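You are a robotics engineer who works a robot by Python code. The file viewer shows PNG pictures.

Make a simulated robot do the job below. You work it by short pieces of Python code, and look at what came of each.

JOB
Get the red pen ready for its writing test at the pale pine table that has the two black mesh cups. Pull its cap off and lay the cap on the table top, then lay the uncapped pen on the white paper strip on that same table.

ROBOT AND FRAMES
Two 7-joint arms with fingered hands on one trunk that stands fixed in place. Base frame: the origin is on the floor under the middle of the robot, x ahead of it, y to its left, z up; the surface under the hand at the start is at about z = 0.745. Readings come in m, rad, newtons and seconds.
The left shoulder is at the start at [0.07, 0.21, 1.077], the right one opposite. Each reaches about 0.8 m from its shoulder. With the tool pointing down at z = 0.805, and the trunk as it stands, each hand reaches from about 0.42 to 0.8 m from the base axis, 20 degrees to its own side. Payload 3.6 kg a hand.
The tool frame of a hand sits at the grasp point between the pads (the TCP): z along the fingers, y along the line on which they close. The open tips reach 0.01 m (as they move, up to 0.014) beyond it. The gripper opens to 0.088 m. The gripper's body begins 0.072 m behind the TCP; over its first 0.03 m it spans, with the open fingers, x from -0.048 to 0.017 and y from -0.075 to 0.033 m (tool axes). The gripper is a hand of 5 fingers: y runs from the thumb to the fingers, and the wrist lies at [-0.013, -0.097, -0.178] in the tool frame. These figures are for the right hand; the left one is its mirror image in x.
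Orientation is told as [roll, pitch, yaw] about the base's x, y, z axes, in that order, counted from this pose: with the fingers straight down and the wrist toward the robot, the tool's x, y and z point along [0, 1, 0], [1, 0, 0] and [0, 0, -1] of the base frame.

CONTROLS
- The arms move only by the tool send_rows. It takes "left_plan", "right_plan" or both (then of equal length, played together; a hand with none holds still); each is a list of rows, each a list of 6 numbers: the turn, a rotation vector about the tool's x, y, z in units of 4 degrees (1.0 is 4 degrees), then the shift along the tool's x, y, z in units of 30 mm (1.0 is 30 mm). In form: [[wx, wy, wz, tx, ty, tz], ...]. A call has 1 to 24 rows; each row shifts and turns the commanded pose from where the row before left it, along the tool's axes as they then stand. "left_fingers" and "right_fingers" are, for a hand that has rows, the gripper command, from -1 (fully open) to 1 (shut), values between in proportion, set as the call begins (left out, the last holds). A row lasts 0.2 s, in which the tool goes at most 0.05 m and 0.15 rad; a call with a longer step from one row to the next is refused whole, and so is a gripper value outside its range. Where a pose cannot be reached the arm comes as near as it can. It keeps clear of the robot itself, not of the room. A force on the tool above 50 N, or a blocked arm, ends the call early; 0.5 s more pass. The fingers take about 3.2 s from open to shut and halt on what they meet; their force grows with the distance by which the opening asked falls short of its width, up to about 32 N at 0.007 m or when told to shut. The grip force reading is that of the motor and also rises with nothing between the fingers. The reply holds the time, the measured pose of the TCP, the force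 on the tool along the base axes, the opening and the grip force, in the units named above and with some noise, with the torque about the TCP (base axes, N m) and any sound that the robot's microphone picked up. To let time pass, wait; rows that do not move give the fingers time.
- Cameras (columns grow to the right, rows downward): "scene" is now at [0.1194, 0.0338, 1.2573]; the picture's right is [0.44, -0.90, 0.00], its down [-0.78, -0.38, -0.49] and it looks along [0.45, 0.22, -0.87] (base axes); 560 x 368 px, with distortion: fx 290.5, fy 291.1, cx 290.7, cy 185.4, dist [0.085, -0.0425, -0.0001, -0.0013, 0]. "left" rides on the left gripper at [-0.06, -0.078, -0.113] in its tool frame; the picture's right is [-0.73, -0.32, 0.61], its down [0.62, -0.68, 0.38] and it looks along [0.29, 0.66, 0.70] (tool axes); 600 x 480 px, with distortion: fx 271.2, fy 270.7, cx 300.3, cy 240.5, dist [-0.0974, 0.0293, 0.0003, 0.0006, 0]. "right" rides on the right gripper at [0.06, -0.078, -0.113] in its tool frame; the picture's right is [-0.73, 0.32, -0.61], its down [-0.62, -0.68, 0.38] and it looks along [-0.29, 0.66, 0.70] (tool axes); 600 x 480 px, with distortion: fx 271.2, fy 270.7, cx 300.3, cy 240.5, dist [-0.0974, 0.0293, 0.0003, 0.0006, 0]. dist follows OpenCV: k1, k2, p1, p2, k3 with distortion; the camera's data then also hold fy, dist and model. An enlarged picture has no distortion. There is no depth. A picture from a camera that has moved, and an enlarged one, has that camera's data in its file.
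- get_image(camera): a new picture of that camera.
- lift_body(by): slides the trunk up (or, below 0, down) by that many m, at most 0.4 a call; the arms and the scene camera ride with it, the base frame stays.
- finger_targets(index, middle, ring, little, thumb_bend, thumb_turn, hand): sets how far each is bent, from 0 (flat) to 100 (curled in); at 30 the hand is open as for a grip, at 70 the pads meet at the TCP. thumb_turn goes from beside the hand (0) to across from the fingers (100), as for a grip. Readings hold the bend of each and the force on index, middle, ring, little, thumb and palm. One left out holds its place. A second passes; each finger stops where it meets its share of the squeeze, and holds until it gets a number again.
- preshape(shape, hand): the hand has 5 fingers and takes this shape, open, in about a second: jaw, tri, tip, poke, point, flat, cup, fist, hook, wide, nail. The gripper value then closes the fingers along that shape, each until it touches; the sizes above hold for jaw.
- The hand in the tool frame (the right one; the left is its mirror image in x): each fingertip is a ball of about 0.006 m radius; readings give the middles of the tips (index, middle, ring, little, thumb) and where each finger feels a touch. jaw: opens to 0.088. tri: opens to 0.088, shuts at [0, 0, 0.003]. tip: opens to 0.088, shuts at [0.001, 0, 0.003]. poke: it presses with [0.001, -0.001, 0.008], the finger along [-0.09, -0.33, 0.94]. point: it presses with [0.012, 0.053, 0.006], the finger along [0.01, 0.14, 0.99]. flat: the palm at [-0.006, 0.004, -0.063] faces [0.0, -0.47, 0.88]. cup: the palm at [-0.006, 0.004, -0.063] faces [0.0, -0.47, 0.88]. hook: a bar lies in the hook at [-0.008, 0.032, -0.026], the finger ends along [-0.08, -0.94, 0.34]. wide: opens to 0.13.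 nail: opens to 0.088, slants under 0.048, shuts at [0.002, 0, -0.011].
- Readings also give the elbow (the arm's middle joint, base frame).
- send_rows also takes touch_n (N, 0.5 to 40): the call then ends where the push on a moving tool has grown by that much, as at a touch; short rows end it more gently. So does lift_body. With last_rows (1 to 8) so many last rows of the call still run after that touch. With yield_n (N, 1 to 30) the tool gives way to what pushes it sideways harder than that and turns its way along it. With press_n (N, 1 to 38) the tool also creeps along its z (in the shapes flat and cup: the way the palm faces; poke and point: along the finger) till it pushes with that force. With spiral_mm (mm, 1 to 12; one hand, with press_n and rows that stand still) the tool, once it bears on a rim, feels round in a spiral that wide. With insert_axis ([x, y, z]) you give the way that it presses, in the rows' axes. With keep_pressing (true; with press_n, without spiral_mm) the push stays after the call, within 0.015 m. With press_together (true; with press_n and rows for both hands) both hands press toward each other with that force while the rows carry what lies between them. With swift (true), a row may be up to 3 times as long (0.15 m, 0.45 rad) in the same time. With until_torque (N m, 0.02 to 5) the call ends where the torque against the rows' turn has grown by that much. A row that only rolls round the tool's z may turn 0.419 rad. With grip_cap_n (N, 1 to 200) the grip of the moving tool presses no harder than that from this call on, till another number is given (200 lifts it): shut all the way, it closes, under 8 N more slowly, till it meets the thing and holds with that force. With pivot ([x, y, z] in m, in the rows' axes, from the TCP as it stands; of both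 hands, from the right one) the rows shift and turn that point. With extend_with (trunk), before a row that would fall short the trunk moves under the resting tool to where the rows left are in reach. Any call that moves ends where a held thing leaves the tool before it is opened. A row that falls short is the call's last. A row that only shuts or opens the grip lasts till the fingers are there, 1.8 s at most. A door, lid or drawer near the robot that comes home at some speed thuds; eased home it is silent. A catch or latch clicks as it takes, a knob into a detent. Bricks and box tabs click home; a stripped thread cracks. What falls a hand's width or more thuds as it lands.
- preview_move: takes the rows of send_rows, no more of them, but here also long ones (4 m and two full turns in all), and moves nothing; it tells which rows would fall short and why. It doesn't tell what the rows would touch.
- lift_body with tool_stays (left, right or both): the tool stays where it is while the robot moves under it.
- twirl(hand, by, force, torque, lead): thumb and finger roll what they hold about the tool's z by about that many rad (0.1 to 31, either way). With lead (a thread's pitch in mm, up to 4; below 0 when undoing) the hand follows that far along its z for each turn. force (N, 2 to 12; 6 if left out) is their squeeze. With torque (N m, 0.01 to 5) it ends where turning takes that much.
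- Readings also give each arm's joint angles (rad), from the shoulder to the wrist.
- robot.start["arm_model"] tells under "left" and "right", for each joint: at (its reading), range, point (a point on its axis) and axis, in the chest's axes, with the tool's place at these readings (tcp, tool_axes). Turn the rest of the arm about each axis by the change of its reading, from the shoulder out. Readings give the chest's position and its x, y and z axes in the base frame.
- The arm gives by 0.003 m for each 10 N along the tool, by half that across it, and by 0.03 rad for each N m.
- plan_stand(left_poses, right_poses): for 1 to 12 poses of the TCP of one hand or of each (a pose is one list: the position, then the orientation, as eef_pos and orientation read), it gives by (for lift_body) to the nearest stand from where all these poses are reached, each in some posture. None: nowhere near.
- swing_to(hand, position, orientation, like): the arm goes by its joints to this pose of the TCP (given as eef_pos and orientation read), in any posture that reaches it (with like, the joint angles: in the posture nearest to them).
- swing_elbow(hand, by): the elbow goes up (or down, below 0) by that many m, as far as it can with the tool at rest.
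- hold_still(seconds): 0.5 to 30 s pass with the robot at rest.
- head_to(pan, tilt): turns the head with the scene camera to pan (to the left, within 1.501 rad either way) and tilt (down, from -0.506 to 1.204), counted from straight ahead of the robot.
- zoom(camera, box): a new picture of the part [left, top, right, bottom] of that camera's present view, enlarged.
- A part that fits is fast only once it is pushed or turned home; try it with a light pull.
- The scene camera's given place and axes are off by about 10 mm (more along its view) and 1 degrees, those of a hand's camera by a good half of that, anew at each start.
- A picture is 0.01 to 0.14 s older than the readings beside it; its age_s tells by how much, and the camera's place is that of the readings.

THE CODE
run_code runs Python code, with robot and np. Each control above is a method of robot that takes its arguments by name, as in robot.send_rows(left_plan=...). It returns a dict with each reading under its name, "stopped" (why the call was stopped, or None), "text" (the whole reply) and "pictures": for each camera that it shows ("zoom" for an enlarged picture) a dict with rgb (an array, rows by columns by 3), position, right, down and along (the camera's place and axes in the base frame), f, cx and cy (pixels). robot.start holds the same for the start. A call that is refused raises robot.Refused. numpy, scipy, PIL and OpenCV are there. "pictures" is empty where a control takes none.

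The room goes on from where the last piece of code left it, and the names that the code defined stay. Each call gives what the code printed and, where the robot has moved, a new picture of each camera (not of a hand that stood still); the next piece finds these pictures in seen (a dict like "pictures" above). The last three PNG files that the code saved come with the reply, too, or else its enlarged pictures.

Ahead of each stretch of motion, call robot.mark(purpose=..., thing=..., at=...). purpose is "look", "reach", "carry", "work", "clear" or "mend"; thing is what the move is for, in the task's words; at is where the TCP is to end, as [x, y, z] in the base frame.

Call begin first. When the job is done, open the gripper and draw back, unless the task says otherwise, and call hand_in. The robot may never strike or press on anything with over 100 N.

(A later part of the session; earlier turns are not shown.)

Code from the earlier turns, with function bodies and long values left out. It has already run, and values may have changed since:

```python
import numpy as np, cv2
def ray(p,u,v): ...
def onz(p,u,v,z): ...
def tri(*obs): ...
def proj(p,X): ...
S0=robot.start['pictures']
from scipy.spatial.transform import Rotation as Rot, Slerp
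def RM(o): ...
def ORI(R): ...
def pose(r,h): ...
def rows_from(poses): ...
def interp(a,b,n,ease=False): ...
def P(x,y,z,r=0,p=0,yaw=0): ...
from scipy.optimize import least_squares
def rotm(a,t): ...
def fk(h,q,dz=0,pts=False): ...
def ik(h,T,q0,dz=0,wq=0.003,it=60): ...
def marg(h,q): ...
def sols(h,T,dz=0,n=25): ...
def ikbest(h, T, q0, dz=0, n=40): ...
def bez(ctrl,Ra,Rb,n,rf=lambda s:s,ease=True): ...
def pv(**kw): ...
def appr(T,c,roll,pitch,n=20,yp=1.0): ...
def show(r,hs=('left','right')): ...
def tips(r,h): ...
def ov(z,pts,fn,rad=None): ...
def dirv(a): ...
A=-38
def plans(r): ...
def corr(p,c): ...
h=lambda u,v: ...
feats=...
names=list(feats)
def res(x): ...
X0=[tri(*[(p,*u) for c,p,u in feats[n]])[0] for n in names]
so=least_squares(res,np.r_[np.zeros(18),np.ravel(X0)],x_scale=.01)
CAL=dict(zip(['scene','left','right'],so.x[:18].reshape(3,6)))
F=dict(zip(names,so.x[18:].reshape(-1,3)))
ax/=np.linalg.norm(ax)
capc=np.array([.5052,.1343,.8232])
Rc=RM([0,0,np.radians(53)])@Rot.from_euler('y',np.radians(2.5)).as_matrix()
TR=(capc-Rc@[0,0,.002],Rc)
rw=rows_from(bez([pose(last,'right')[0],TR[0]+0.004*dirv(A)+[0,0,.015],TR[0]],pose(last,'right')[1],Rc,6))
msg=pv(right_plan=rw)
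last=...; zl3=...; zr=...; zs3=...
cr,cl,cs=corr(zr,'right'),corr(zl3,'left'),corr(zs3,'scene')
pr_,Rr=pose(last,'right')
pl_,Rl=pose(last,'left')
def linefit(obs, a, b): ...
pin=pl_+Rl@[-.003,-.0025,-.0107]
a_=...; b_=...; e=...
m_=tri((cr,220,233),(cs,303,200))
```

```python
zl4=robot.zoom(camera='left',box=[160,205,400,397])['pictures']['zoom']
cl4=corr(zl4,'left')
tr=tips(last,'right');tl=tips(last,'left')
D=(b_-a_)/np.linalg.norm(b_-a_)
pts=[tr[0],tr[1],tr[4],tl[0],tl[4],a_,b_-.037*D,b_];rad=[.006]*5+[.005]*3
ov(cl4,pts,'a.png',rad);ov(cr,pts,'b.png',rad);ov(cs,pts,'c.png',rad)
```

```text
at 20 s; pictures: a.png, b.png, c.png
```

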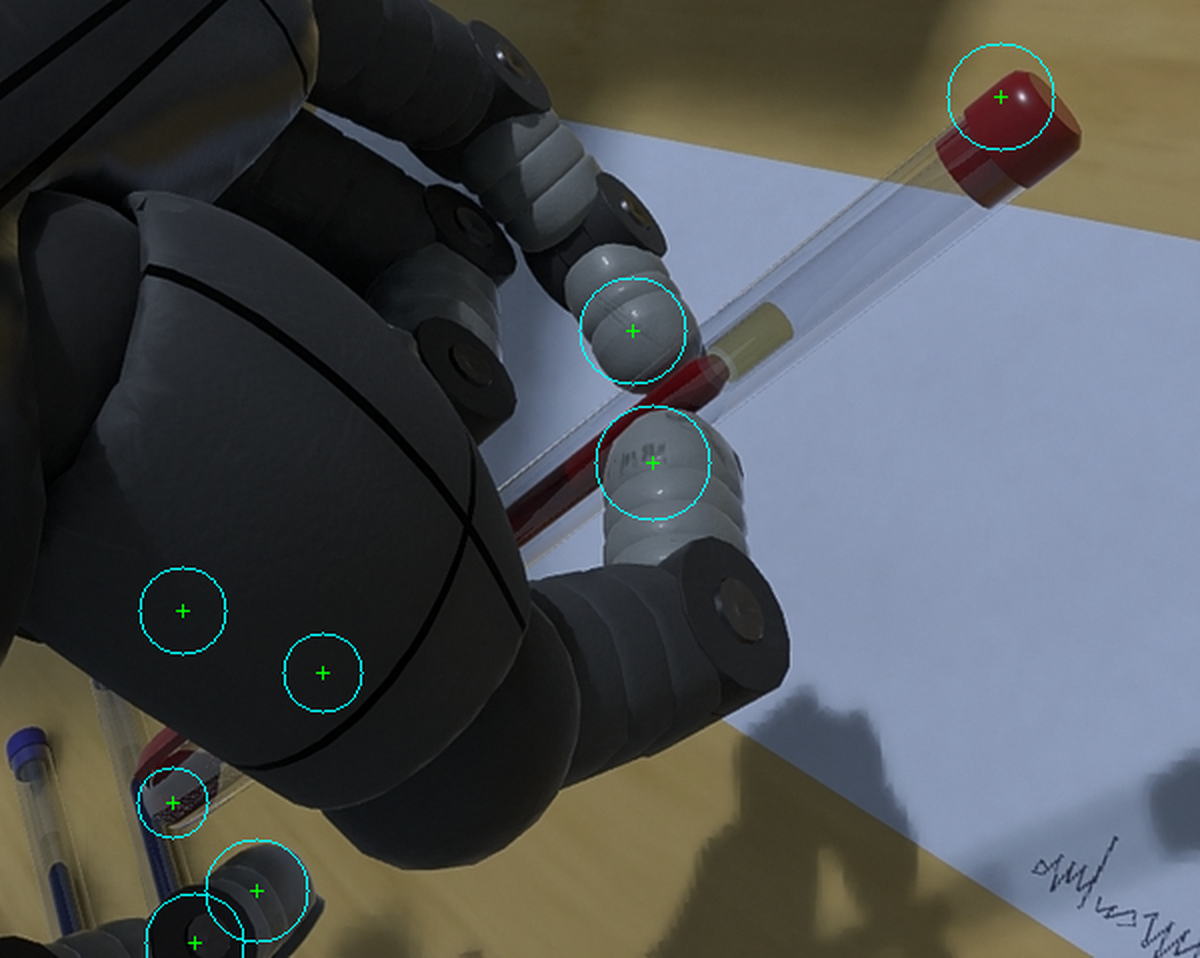

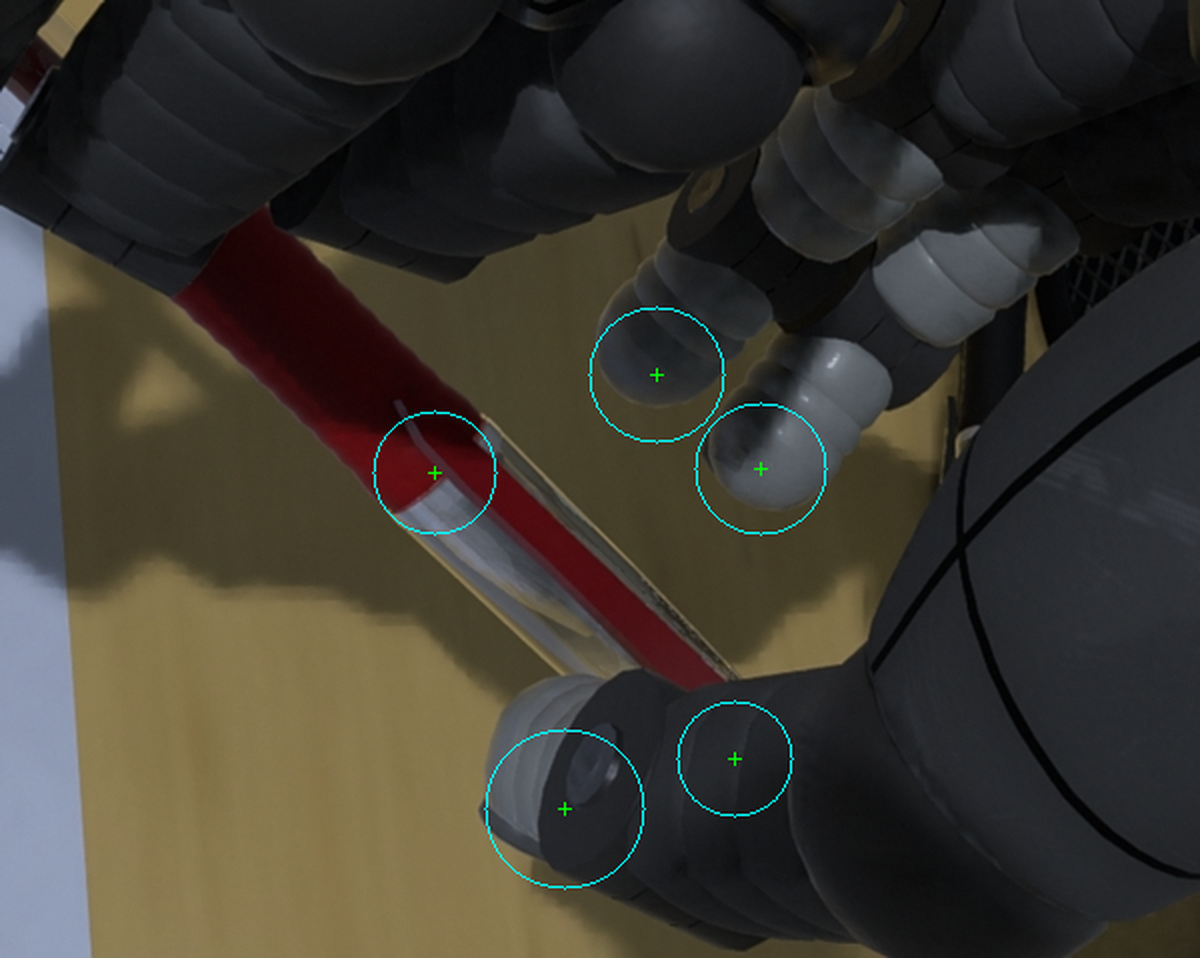

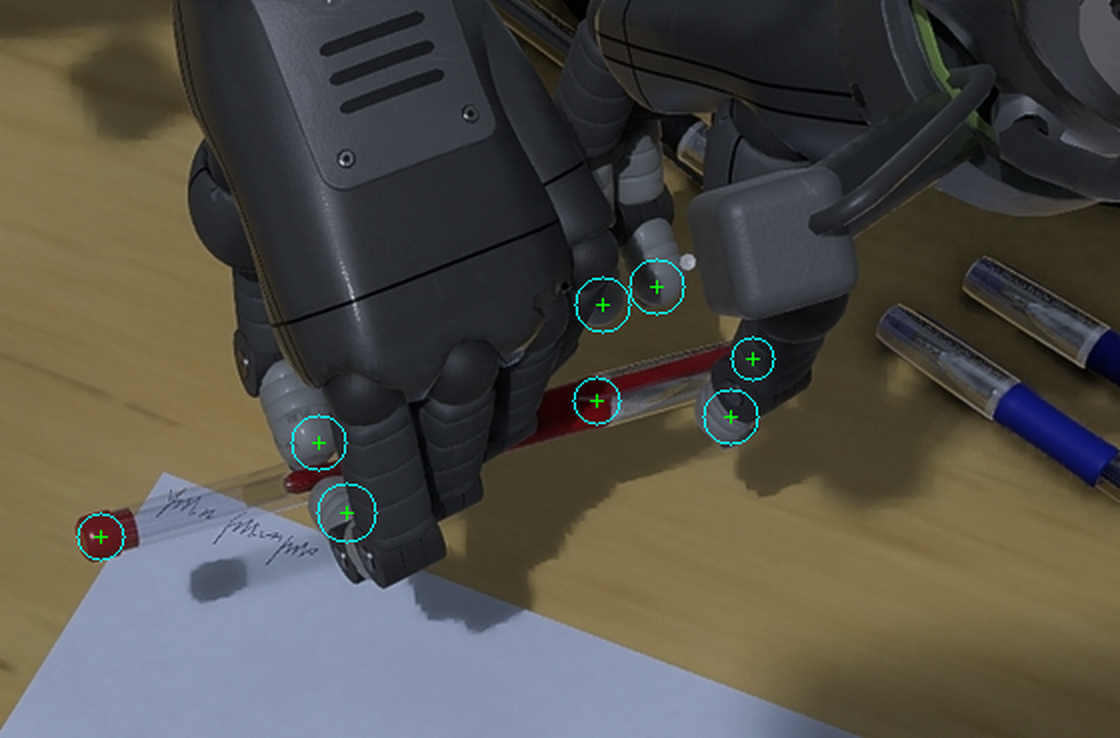

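```python
(a_,b_),e=linefit([(cr,220,233),(cr,325,333),(cr,115,130),(cl,305,180),(cl4,512,64),(cs,46,268),(cs,303,200),(cs,355,187),pin],F['tail'],F['capend']);print(e)
D=(b_-a_)/np.linalg.norm(b_-a_);cc=Rr.T@(b_-.018*D-pr_);print(cc,D)
dz=float(np.clip(cc[2]-.002,.003,.006))
last=robot.send_rows(right_plan=[[0,0,0,0,0,dz/.03]]);show(last,['right'])
p_,R_=pose(last,'right');cc=R_.T@(b_-.018*D-p_);print(cc)
if -.001<cc[2]<.0035:
    last=robot.send_rows(right_plan=[[0]*6],right_fingers=1,grip_cap_n=7);show(last)
zr=robot.zoom(camera='right',box=[210,205,380,341])['pictures']['zoom']
zl4=robot.zoom(camera='left',box=[140,205,400,413])['pictures']['zoom']
zs3=robot.zoom(camera='scene',box=[260,85,380,165])['pictures']['zoom']
```

```text
[ 0.0007  0.0007  0.0009  0.0005  0.0011  0.0002 -0.0005 -0.001  -0.0014
 -0.0016  0.0004]
[ 0.0003 -0.002   0.0076] [ 0.7453 -0.662  -0.079 ]
t 21.0 stopped None
  right eef_pos [0.5039, 0.1319, 0.8206]
  right orientation [0.041, 0.004, 0.921]
  right force [-0.3, -0.2, -0.6]
  right ft_torque [0.01, 0.01, 0.0]
  right grip_width 0.0252
  right grasp_force 0.1
  right bend [58.0, 58.0, 95.0, 96.0, 59.0, 100.0]
  right finger forces [0.1, 0.1, 0.0, 0.0, 0.0, 0.0]
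  right fingertips [[0.0067, 0.0192, 0.0032], [-0.0066, 0.0191, 0.0035], [-0.021, -0.0051, -0.0455], [-0.0306, -0.0067, -0.0521], [-0.0001, -0.0203, 0.001]]
  right joint angles [1.576, 0.159, -1.815, 1.546, -1.918, 0.756, -2.475]
[ 0.0009 -0.0022  0.0014]
t 22.6 stopped None
  left eef_pos [0.442, 0.178, 0.8153]
  left orientation [0.0, 0.005, -2.233]
  left force [0.1, -0.4, 0.0]
  left ft_torque [-0.01, -0.01, 0.02]
  left grip_width 0.0034
  left grasp_force 4.6
  left bend [75.0, 100.0, 100.0, 100.0, 50.0, 100.0]
  left finger forces [4.7, 0.0, 0.1, 0.0, 4.4, 0.0]
  left fingertips [[-0.0027, 0.0045, -0.0101], [0.0073, -0.0028, -0.048], [0.0208, -0.0043, -0.0543], [0.0311, -0.0045, -0.0572], [-0.0013, -0.0124, -0.011]]
  left joint angles [1.583, 0.869, -1.84, 1.66, 2.218, -1.283, -1.627]
  left_touch [[-0.0035, 0.0021, -0.0095], None, None, None, [-0.0025, -0.0063, -0.0094]]
  right eef_pos [0.5037, 0.1319, 0.8203]
  right orientation [0.041, 0.004, 0.921]
  right force [-0.1, -0.3, -0.7]
  right ft_torque [-0.02, 0.01, -0.02]
  right grip_width 0.0066
  right grasp_force 7.4
  right bend [67.0, 68.0, 98.0, 99.0, 66.0, 100.0]
  right finger forces [3.3, 3.0, 0.0, 0.0, 6.4, 0.0]
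  right fingertips [[0.0085, 0.0085, 0.0024], [-0.0081, 0.0087, 0.0034], [-0.0211, -0.0057, -0.05], [-0.0301, -0.0072, -0.0551], [0.0005, -0.0093, 0.002]]
  right joint angles [1.576, 0.159, -1.815, 1.546, -1.918, 0.756, -2.475]
  right_touch [[0.0075, 0.0051, 0.0017], [-0.0079, 0.0045, 0.0003], None, None, [-0.0002, -0.005, 0.0006]]
at 23 s; pictures: scene, right, 084_zoom.png, 085_zoom.png, 086_zoom.png
```

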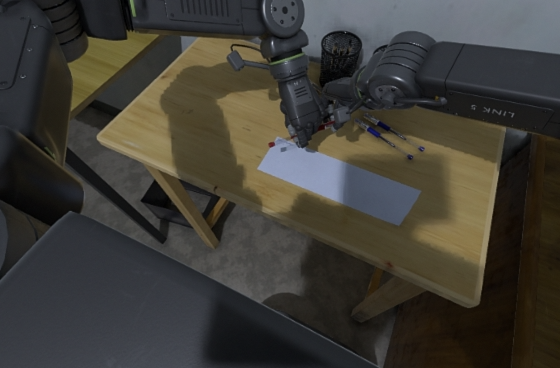

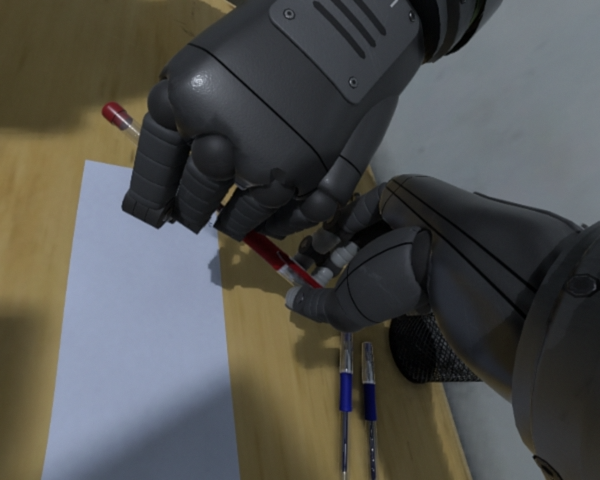

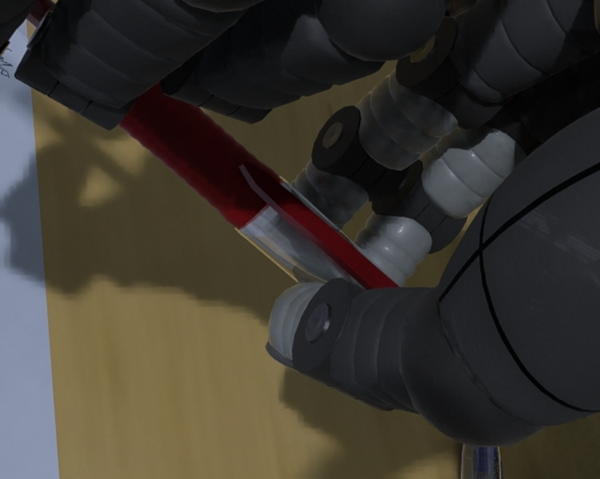

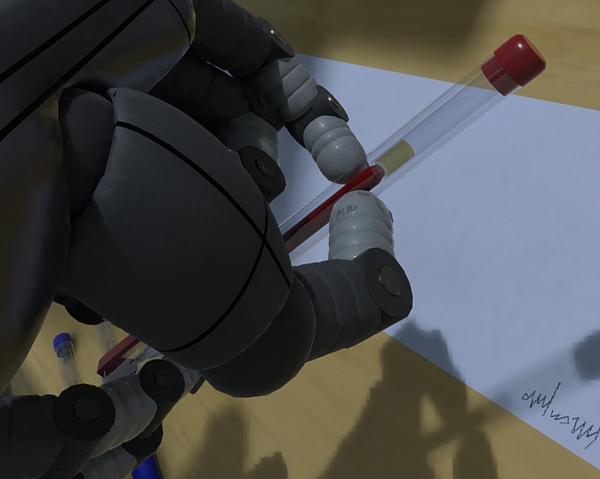

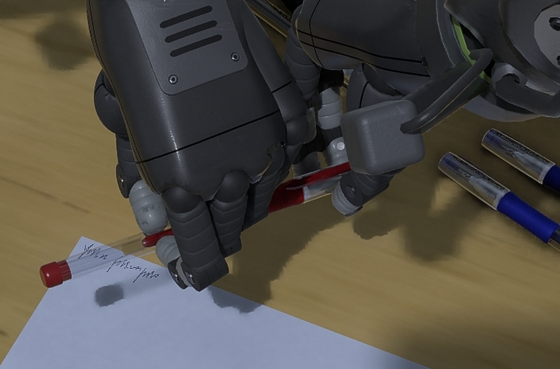

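```python
p_,R_=pose(last,'right')
robot.mark(purpose='work',thing='cap of the red pen',at=[float(a) for a in p_-.05*R_[:,0]])
last=robot.send_rows(left_plan=[[0]*6]*2,right_plan=[[0]*6]*2,left_fingers=1,right_fingers=1,grip_cap_n=16);show(last)
zl4=robot.zoom(camera='left',box=[140,205,400,413])['pictures']['zoom']
zs3=robot.zoom(camera='scene',box=[260,85,380,165])['pictures']['zoom']
```

```text
t 23.7 stopped None
  left eef_pos [0.442, 0.178, 0.8153]
  left orientation [0.002, 0.005, -2.233]
  left force [-0.2, -0.3, 0.2]
  left ft_torque [-0.03, -0.03, -0.01]
  left grip_width 0.0027
  left grasp_force 16.1
  left bend [75.0, 100.0, 100.0, 100.0, 50.0, 100.0]
  left finger forces [15.0, 0.1, 0.0, 0.0, 13.8, 0.1]
  left fingertips [[-0.0029, 0.005, -0.0109], [0.008, -0.0024, -0.049], [0.0208, -0.0041, -0.0552], [0.0316, -0.0049, -0.06], [-0.0019, -0.0098, -0.0119]]
  left joint angles [1.583, 0.869, -1.84, 1.66, 2.218, -1.283, -1.627]
  left_touch [[-0.0021, 0.0018, -0.0092], None, None, None, [-0.0023, -0.0068, -0.0098]]
  right eef_pos [0.5037, 0.1319, 0.8203]
  right orientation [0.041, 0.004, 0.921]
  right force [-0.6, -0.5, 0.5]
  right ft_torque [0.05, 0.04, 0.0]
  right grip_width 0.0012
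  right grasp_force 15.5
  right bend [71.0, 72.0, 100.0, 100.0, 71.0, 100.0]
  right finger forces [0.3, 0.0, 0.1, 0.0, 0.1, 0.1]
  right fingertips [[0.007, 0.0042, 0.0019], [-0.0064, 0.0011, 0.0011], [-0.0207, -0.0041, -0.0547], [-0.0308, -0.0055, -0.0588], [0.0006, 0.0007, -0.0004]]
  right joint angles [1.576, 0.159, -1.815, 1.546, -1.918, 0.756, -2.475]
  right_touch [[0.0098, 0.0081, -0.0154], None, None, None, None]
at 24 s; pictures: scene, right, 089_zoom.png, 090_zoom.png
```

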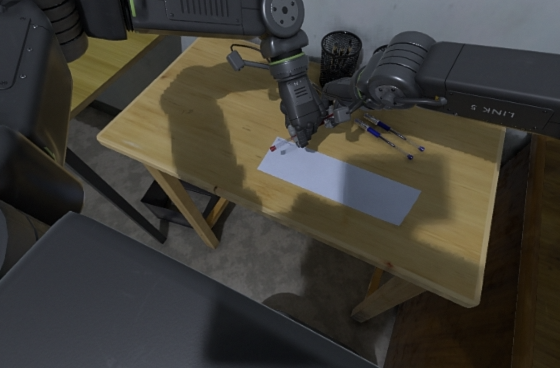

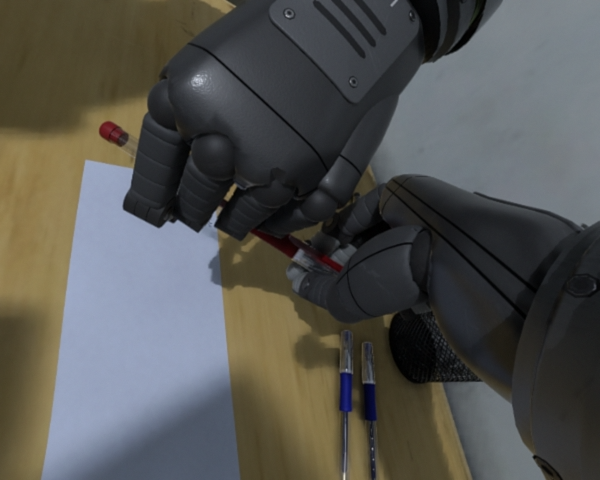

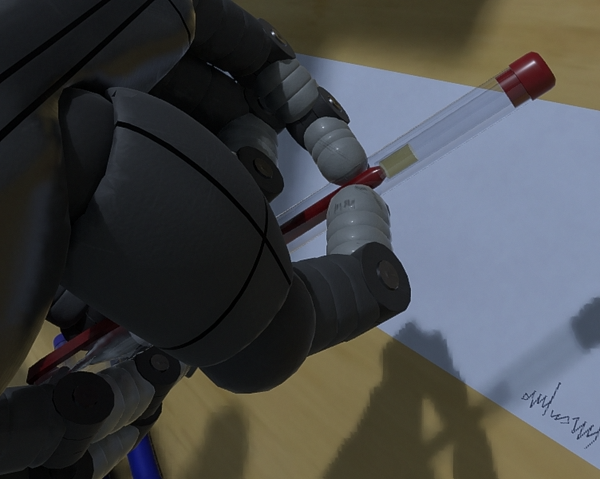

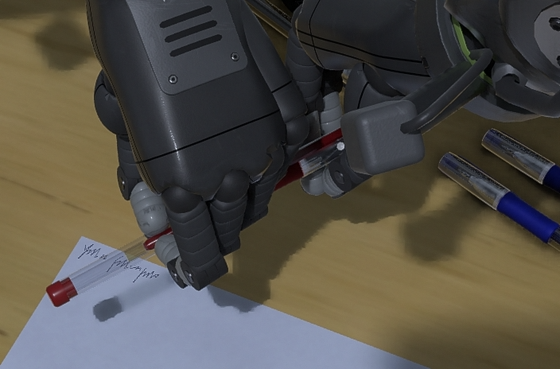

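```python
p_,R_=pose(last,'right')
robot.mark(purpose='mend',thing='cap of the red pen',at=[float(a) for a in p_+R_@[-.032,0,-.006]])
last=robot.send_rows(right_plan=[[0]*6]*2+[[0,0,0,-.008/.03,0,0],[0,0,0,-.012/.03,0,-.002/.03],[0,0,0,-.012/.03,0,-.004/.03]],right_fingers=0.3);show(last)
zr=robot.zoom(camera='right',box=[190,180,380,332])['pictures']['zoom']
zl4=robot.zoom(camera='left',box=[130,205,400,421])['pictures']['zoom']
zs3=robot.zoom(camera='scene',box=[260,85,380,165])['pictures']['zoom']
for z,n in ((zr,'a.png'),(zl4,'b.png'),(zs3,'c.png')): ov(z,[],n)
```

```text
t 26.0 stopped None
  left eef_pos [0.4421, 0.178, 0.8152]
  left orientation [0.0, 0.005, -2.233]
  left force [-0.5, 0.4, 0.5]
  left ft_torque [-0.01, -0.03, 0.05]
  left grip_width 0.0022
  left grasp_force 15.5
  left bend [76.0, 100.0, 100.0, 100.0, 50.0, 100.0]
  left finger forces [14.9, 0.0, 0.1, 0.0, 13.5, 0.1]
  left fingertips [[-0.0029, 0.005, -0.0109], [0.008, -0.0024, -0.049], [0.0208, -0.0041, -0.0552], [0.0316, -0.0049, -0.06], [-0.0019, -0.0098, -0.0119]]
  left joint angles [1.583, 0.869, -1.84, 1.66, 2.218, -1.283, -1.627]
  left_touch [[-0.0036, 0.0013, -0.0099], None, None, None, [-0.0013, -0.0066, -0.0101]]
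  right eef_pos [0.5311, 0.112, 0.8244]
  right orientation [0.041, 0.003, 0.924]
  right force [0.4, 0.5, -0.2]
  right ft_torque [-0.01, 0.01, 0.0]
  right grip_width 0.0294
  right grasp_force 0.0
  right bend [56.0, 55.0, 95.0, 96.0, 57.0, 100.0]
  right finger forces [0.1, 0.0, 0.0, 0.0, 0.0, 0.0]
  right fingertips [[0.0066, 0.0216, 0.003], [-0.0075, 0.022, 0.0044], [-0.0217, -0.0065, -0.0469], [-0.0311, -0.0074, -0.0522], [0.0, -0.0227, 0.0026]]
  right joint angles [1.573, 0.194, -1.805, 1.482, -1.824, 0.735, -2.618]
at 26 s; pictures: scene, right, a.png, b.png, c.png
```

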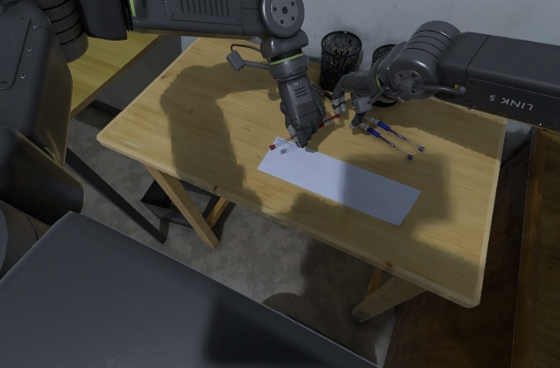

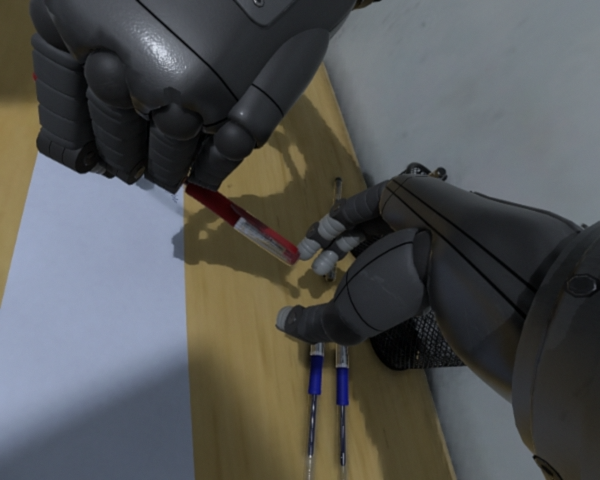

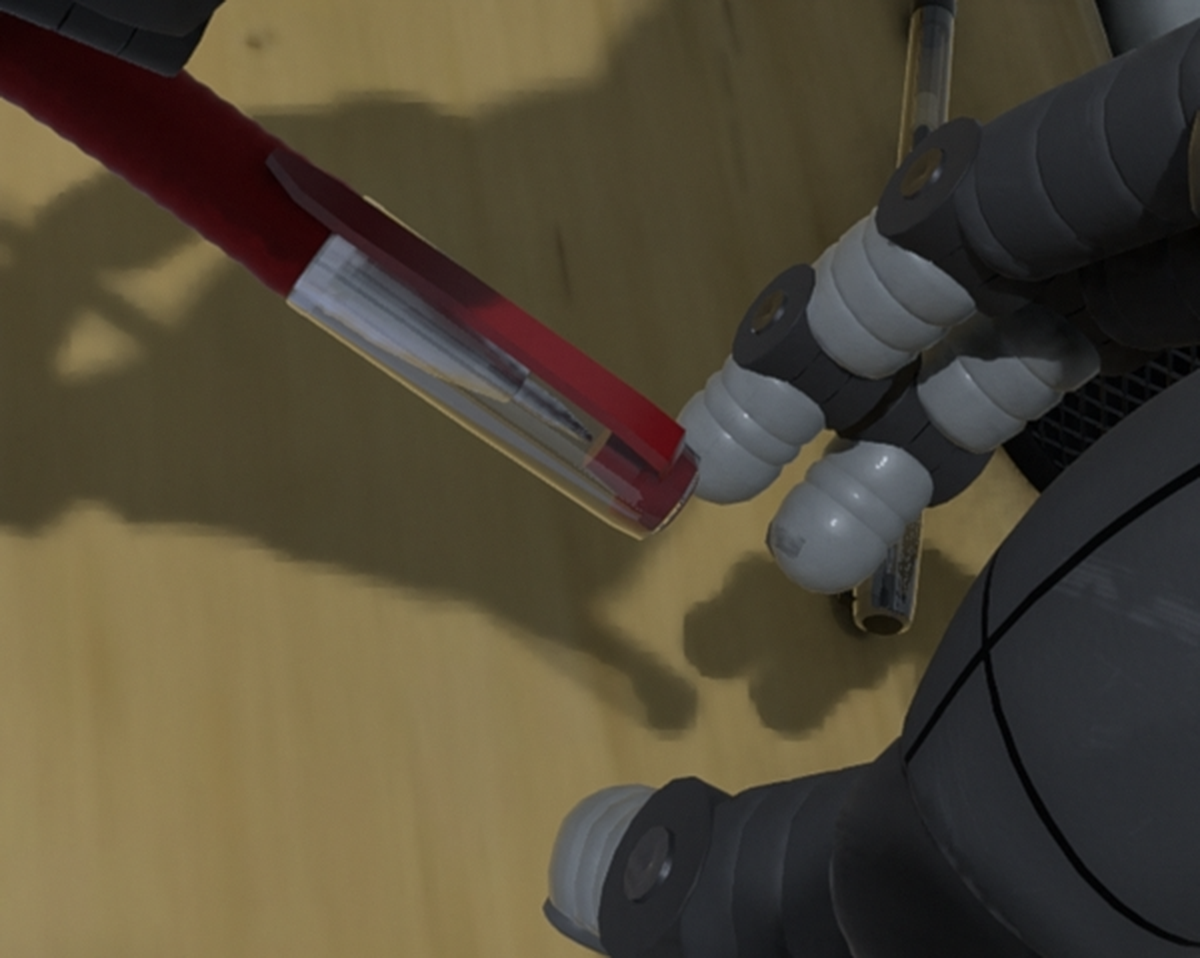

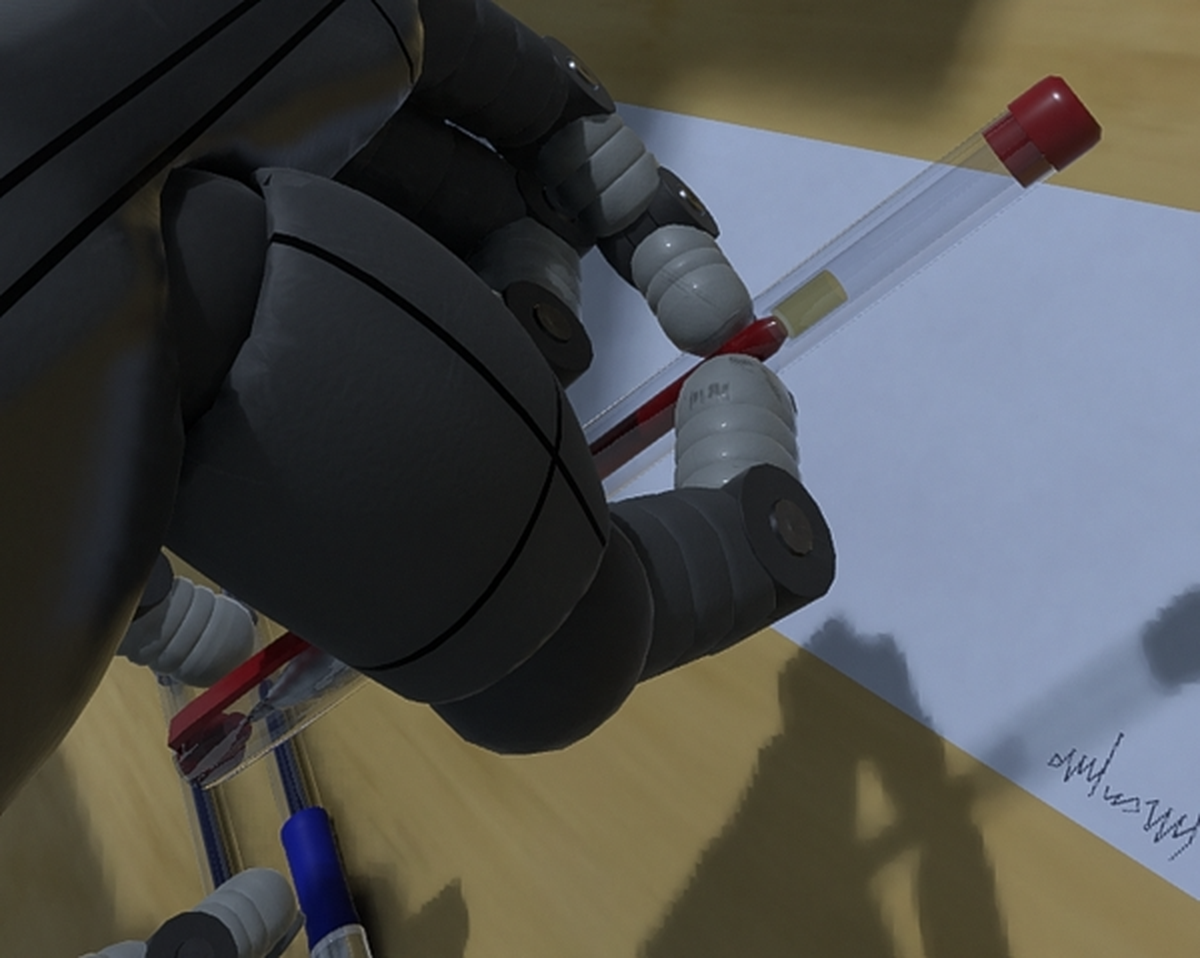

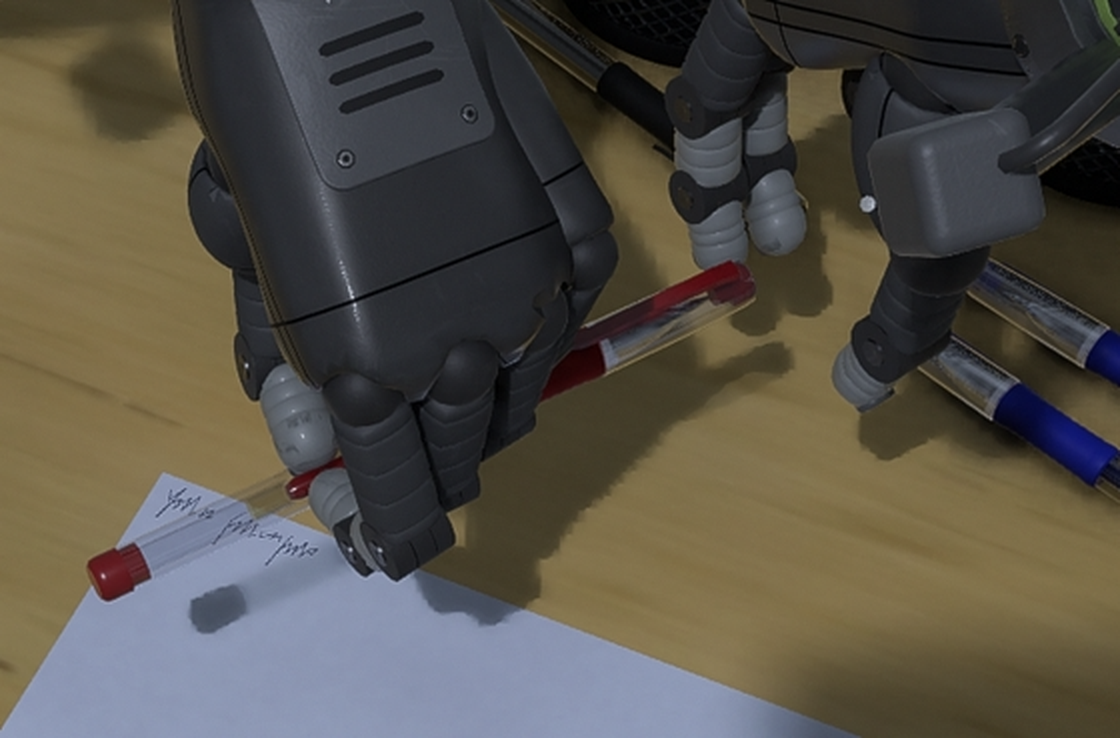

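```python
cr,cl4,cs=corr(zr,'right'),corr(zl4,'left'),corr(zs3,'scene')
pr_,Rr=pose(last,'right');pl_,Rl=pose(last,'left')
ce=tri((cr,*h(670,494)),(cl4,*h(197,760)),(cs,*h(747,283)));tl_=tri((cl4,*h(1078,102)),(cs,*h(98,579)))
for X in (ce,tl_): print(X,Rr.T@(X[0]-pr_),Rl.T@(X[0]-pl_))
if (Rr.T@(ce[0]-pr_))[0]>.008:
    last=robot.preshape(shape='nail',hand='right');show(last)
    zr=robot.zoom(camera='right',box=[190,180,380,332])['pictures']['zoom']
    zl4=robot.zoom(camera='left',box=[130,205,400,421])['pictures']['zoom']
    zs3=robot.zoom(camera='scene',box=[260,85,380,165])['pictures']['zoom']
```

```text
(array([0.5203, 0.1255, 0.8328]), [np.float64(0.001), np.float64(0.0003), np.float64(0.001)]) [ 0.0171  0.0042 -0.0078] [ 0.094  -0.0068 -0.0176]
(array([0.4021, 0.2148, 0.8207]), [np.float64(0.0003), np.float64(0.0003)]) [0.1646 0.0043 0.0105] [-0.0541 -0.0045 -0.0055]
t 26.9 stopped None
  left eef_pos [0.442, 0.178, 0.8152]
  left orientation [0.0, 0.005, -2.233]
  left force [0.0, 0.3, 0.0]
  left ft_torque [0.0, -0.01, 0.01]
  left grip_width 0.0022
  left grasp_force 16.6
  left bend [76.0, 100.0, 100.0, 100.0, 50.0, 100.0]
  left finger forces [14.8, 0.1, 0.0, 0.0, 13.5, 0.0]
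  left fingertips [[-0.0029, 0.005, -0.0109], [0.008, -0.0024, -0.049], [0.0208, -0.0041, -0.0552], [0.0316, -0.0049, -0.06], [-0.0019, -0.0098, -0.0119]]
  left joint angles [1.583, 0.869, -1.84, 1.66, 2.218, -1.283, -1.627]
  left_touch [[-0.0032, 0.0023, -0.0088], None, None, None, [-0.0018, -0.0065, -0.0105]]
  right eef_pos [0.5312, 0.1118, 0.8244]
  right orientation [0.042, 0.004, 0.922]
  right force [-0.8, -0.5, 0.5]
  right ft_torque [0.02, 0.04, -0.01]
  right grip_width 0.0785
  right grasp_force 0.0
  right bend [30.0, 91.0, 95.0, 96.0, 33.0, 98.0]
  right finger forces [0.0, 0.0, 0.0, 0.0, 0.0, 0.0]
  right fingertips [[0.0017, 0.0494, 0.0013], [-0.0062, -0.0038, -0.0352], [-0.0217, -0.0065, -0.0469], [-0.0311, -0.0074, -0.0522], [0.0011, -0.0503, 0.0008]]
  right joint angles [1.573, 0.195, -1.805, 1.482, -1.826, 0.735, -2.616]
at 27 s; pictures: scene, right, 098_zoom.png, 099_zoom.png, 100_zoom.png
```

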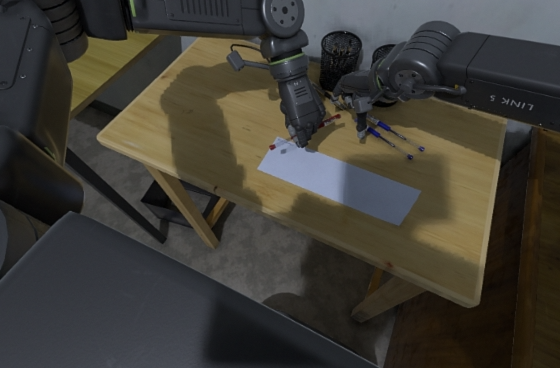

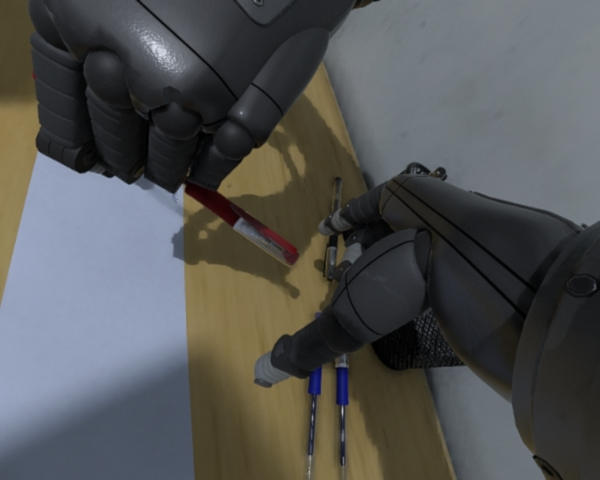

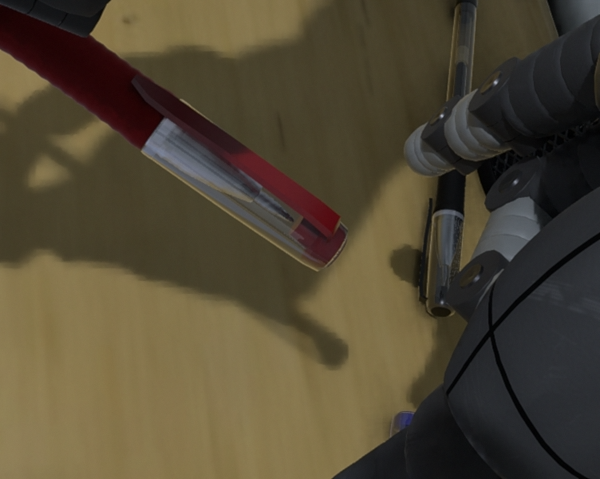

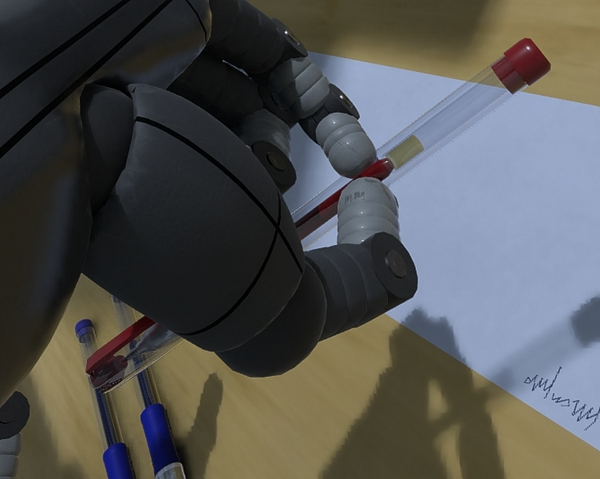

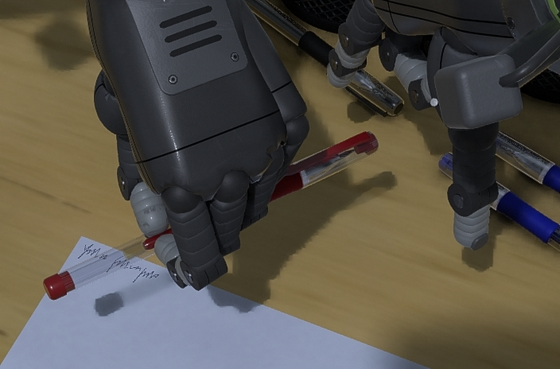

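```python
D=ce[0]-tl_[0];D/=np.linalg.norm(D);capc=ce[0]-.017*D
Rc=RM([0,0,np.radians(53)])
TR=(capc-Rc@[.0025,-.001,-.0098],Rc)
robot.mark(purpose='reach',thing='cap of the red pen',at=[float(a) for a in TR[0]])
p_,R_=pose(last,'right')
rw=rows_from(bez([p_,p_+[-.003,.003,-.001],TR[0]],R_,Rc,9))
msg=pv(right_plan=rw);print(msg,TR[0])
if 'every row' in msg:
    last=robot.send_rows(right_plan=rw,right_fingers=0.5);show(last)
    zr=robot.zoom(camera='right',box=[220,205,390,341])['pictures']['zoom']
    zl4=robot.zoom(camera='left',box=[130,320,280,440])['pictures']['zoom']
    zs3=robot.zoom(camera='scene',box=[260,85,380,165])['pictures']['zoom']
    cr,cl4,cs=corr(zr,'right'),corr(zl4,'left'),corr(zs3,'scene')
    tr=tips(last,'right');pr_,Rr=pose(last,'right');print(Rr.T@(capc-pr_))
    for z,n in ((cr,'a.png'),(cl4,'b.png'),(cs,'c.png')): ov(z,[tr[0],tr[4],(tr[0]+tr[4])/2,ce[0]],n,[.006,.006,0,.005])
```

```text
every row is in reach [0.5094 0.135  0.8216]
t 29.3 stopped None
  left eef_pos [0.442, 0.178, 0.8152]
  left orientation [0.0, 0.005, -2.233]
  left force [-0.5, 0.3, -0.2]
  left ft_torque [-0.02, -0.03, -0.05]
  left grip_width 0.0022
  left grasp_force 15.5
  left bend [76.0, 100.0, 100.0, 100.0, 50.0, 100.0]
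  left finger forces [14.7, 0.0, 0.1, 0.1, 13.6, 0.1]
  left fingertips [[-0.0029, 0.005, -0.0109], [0.008, -0.0024, -0.049], [0.0208, -0.0041, -0.0552], [0.0316, -0.0049, -0.06], [-0.0019, -0.0098, -0.0119]]
  left joint angles [1.583, 0.869, -1.84, 1.66, 2.218, -1.283, -1.627]
  left_touch [[-0.0028, 0.0019, -0.01], None, None, None, [-0.0023, -0.0076, -0.0103]]
  right eef_pos [0.5053, 0.1354, 0.8222]
  right orientation [0.002, -0.001, 0.93]
  right force [-0.2, 0.1, 0.3]
  right ft_torque [-0.02, 0.0, 0.03]
  right grip_width 0.0213
  right grasp_force 0.1
  right bend [71.0, 93.0, 95.0, 96.0, 50.0, 100.0]
  right finger forces [0.1, 0.0, 0.0, 0.0, 0.0, 0.0]
  right fingertips [[0.0029, 0.0166, -0.0096], [-0.0064, -0.0033, -0.0399], [-0.0209, -0.0067, -0.0452], [-0.0313, -0.0071, -0.0507], [0.002, -0.0169, -0.0107]]
  right joint angles [1.581, 0.138, -1.82, 1.534, -1.951, 0.764, -2.466]
[-0.001   0.0011 -0.0092]
at 29 s; pictures: scene, right, a.png, b.png, c.png
```

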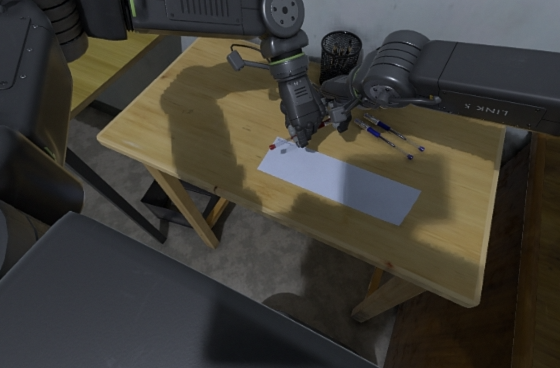

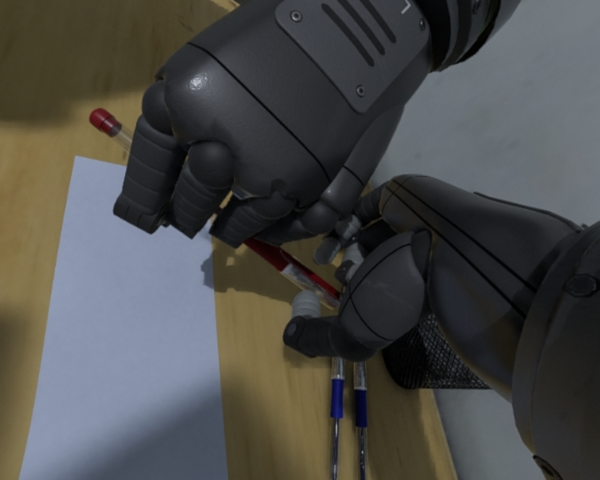

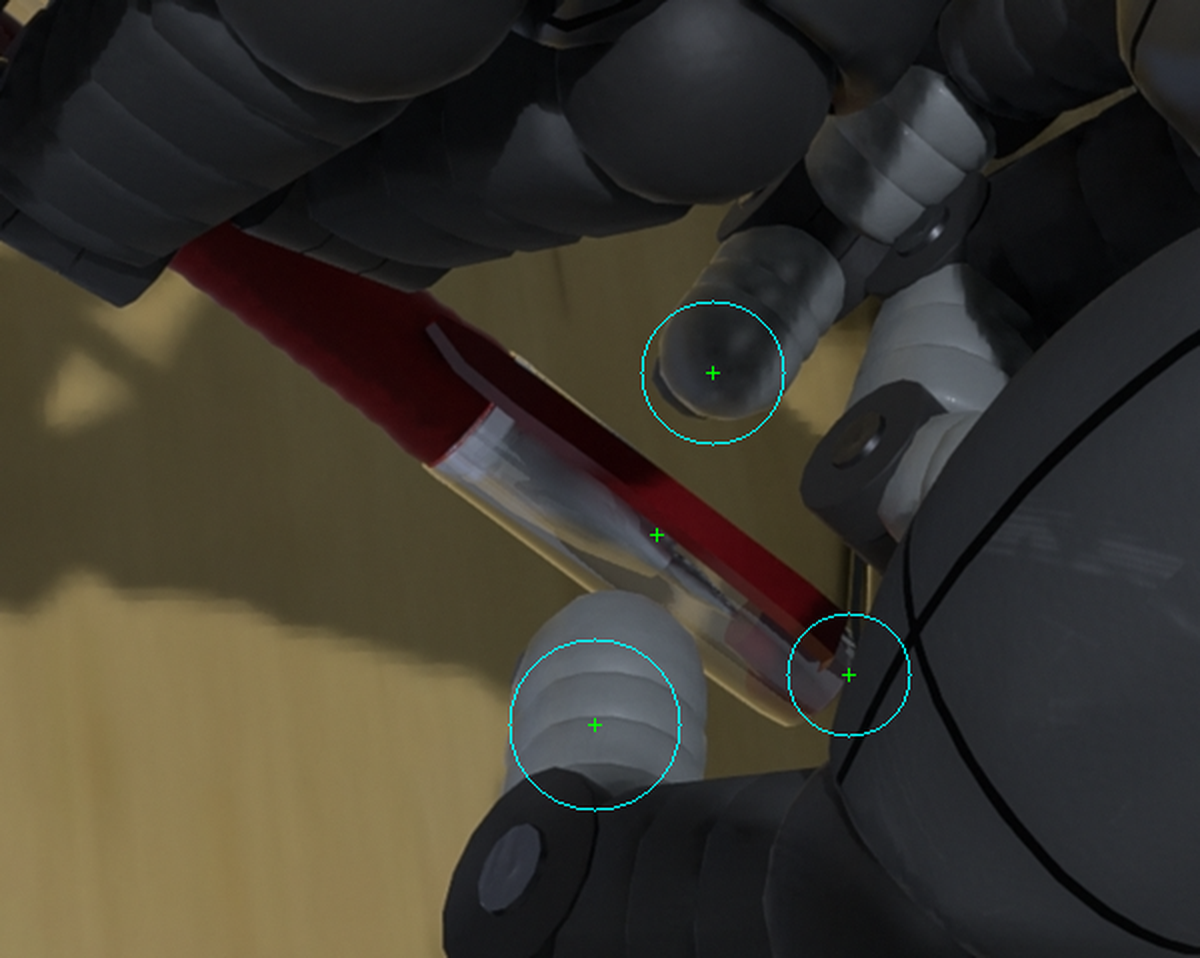

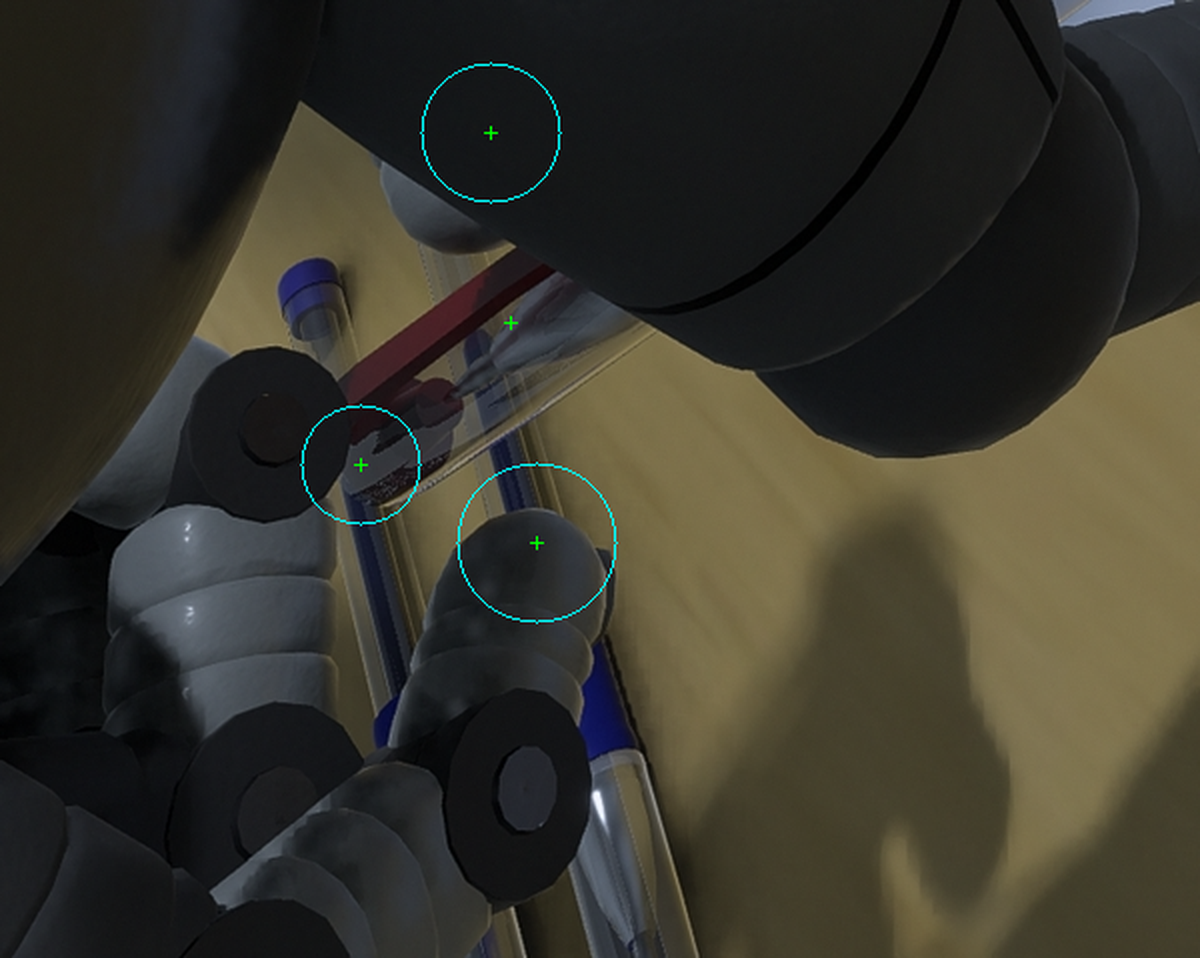

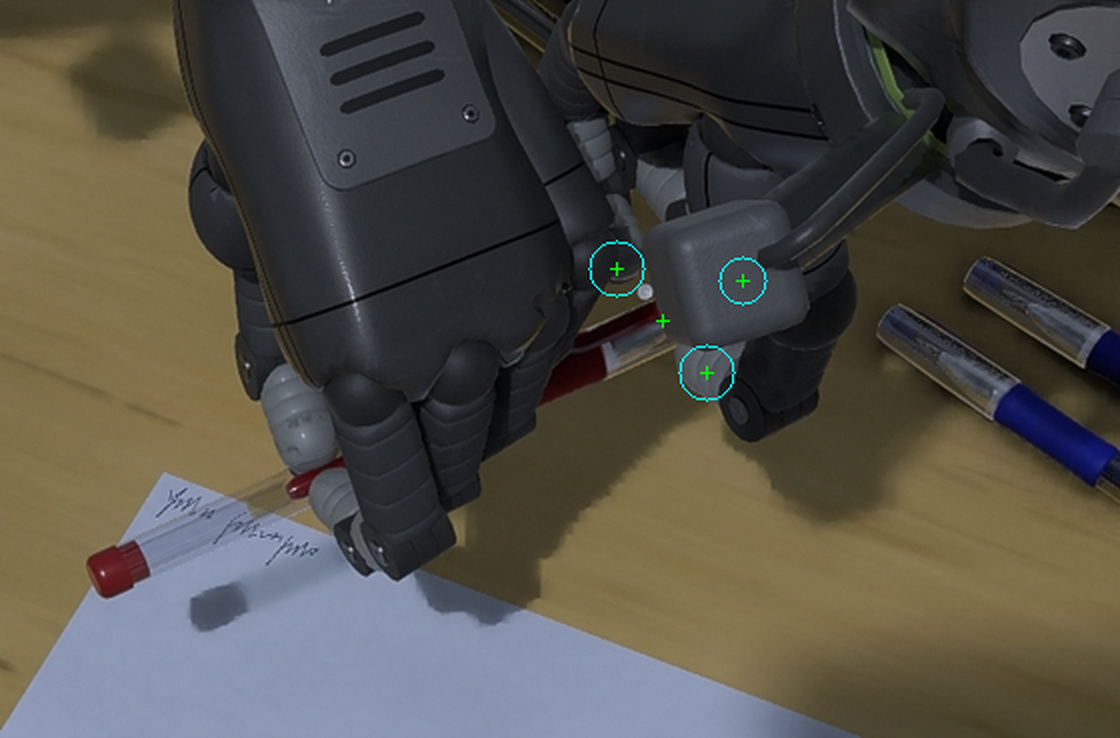

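```python
last=robot.send_rows(right_plan=[[0]*6],right_fingers=1,grip_cap_n=7);show(last)
def zz():
    global zr,zl4,zs3
    zr=robot.zoom(camera='right',box=[220,205,390,341])['pictures']['zoom']
    zl4=robot.zoom(camera='left',box=[130,205,400,421])['pictures']['zoom']
    zs3=robot.zoom(camera='scene',box=[260,85,380,165])['pictures']['zoom']
zz()
```

```text
t 30.9 stopped None
  left eef_pos [0.442, 0.178, 0.8152]
  left orientation [0.0, 0.005, -2.233]
  left force [-0.5, 0.0, -0.8]
  left ft_torque [-0.03, 0.0, 0.01]
  left grip_width 0.0022
  left grasp_force 16.6
  left bend [76.0, 100.0, 100.0, 100.0, 50.0, 100.0]
  left finger forces [15.8, 0.0, 0.1, 0.0, 14.0, 0.0]
  left fingertips [[-0.0029, 0.005, -0.0109], [0.008, -0.0024, -0.049], [0.0208, -0.0041, -0.0552], [0.0316, -0.0049, -0.06], [-0.0019, -0.0098, -0.0119]]
  left joint angles [1.583, 0.869, -1.84, 1.66, 2.218, -1.283, -1.627]
  left_touch [[-0.0019, 0.0009, -0.0088], None, None, None, [-0.0024, -0.0073, -0.0099]]
  right eef_pos [0.5052, 0.1356, 0.8222]
  right orientation [0.004, -0.001, 0.93]
  right force [0.4, 0.5, -1.1]
  right ft_torque [0.02, -0.03, 0.0]
  right grip_width 0.0045
  right grasp_force 6.7
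  right bend [75.0, 97.0, 98.0, 99.0, 50.0, 100.0]
  right finger forces [6.1, 0.1, 0.0, 0.0, 5.9, 0.0]
  right fingertips [[0.0028, 0.007, -0.0109], [-0.0069, -0.0021, -0.0459], [-0.0211, -0.0057, -0.0508], [-0.0301, -0.0078, -0.0552], [0.0019, -0.0114, -0.0114]]
  right joint angles [1.581, 0.138, -1.82, 1.534, -1.951, 0.764, -2.464]
  right_touch [[0.0002, 0.0033, -0.0047], None, None, None, [-0.0011, -0.0082, -0.005]]
at 31 s; pictures: scene, right, 109_zoom.png, 110_zoom.png, 111_zoom.png
```

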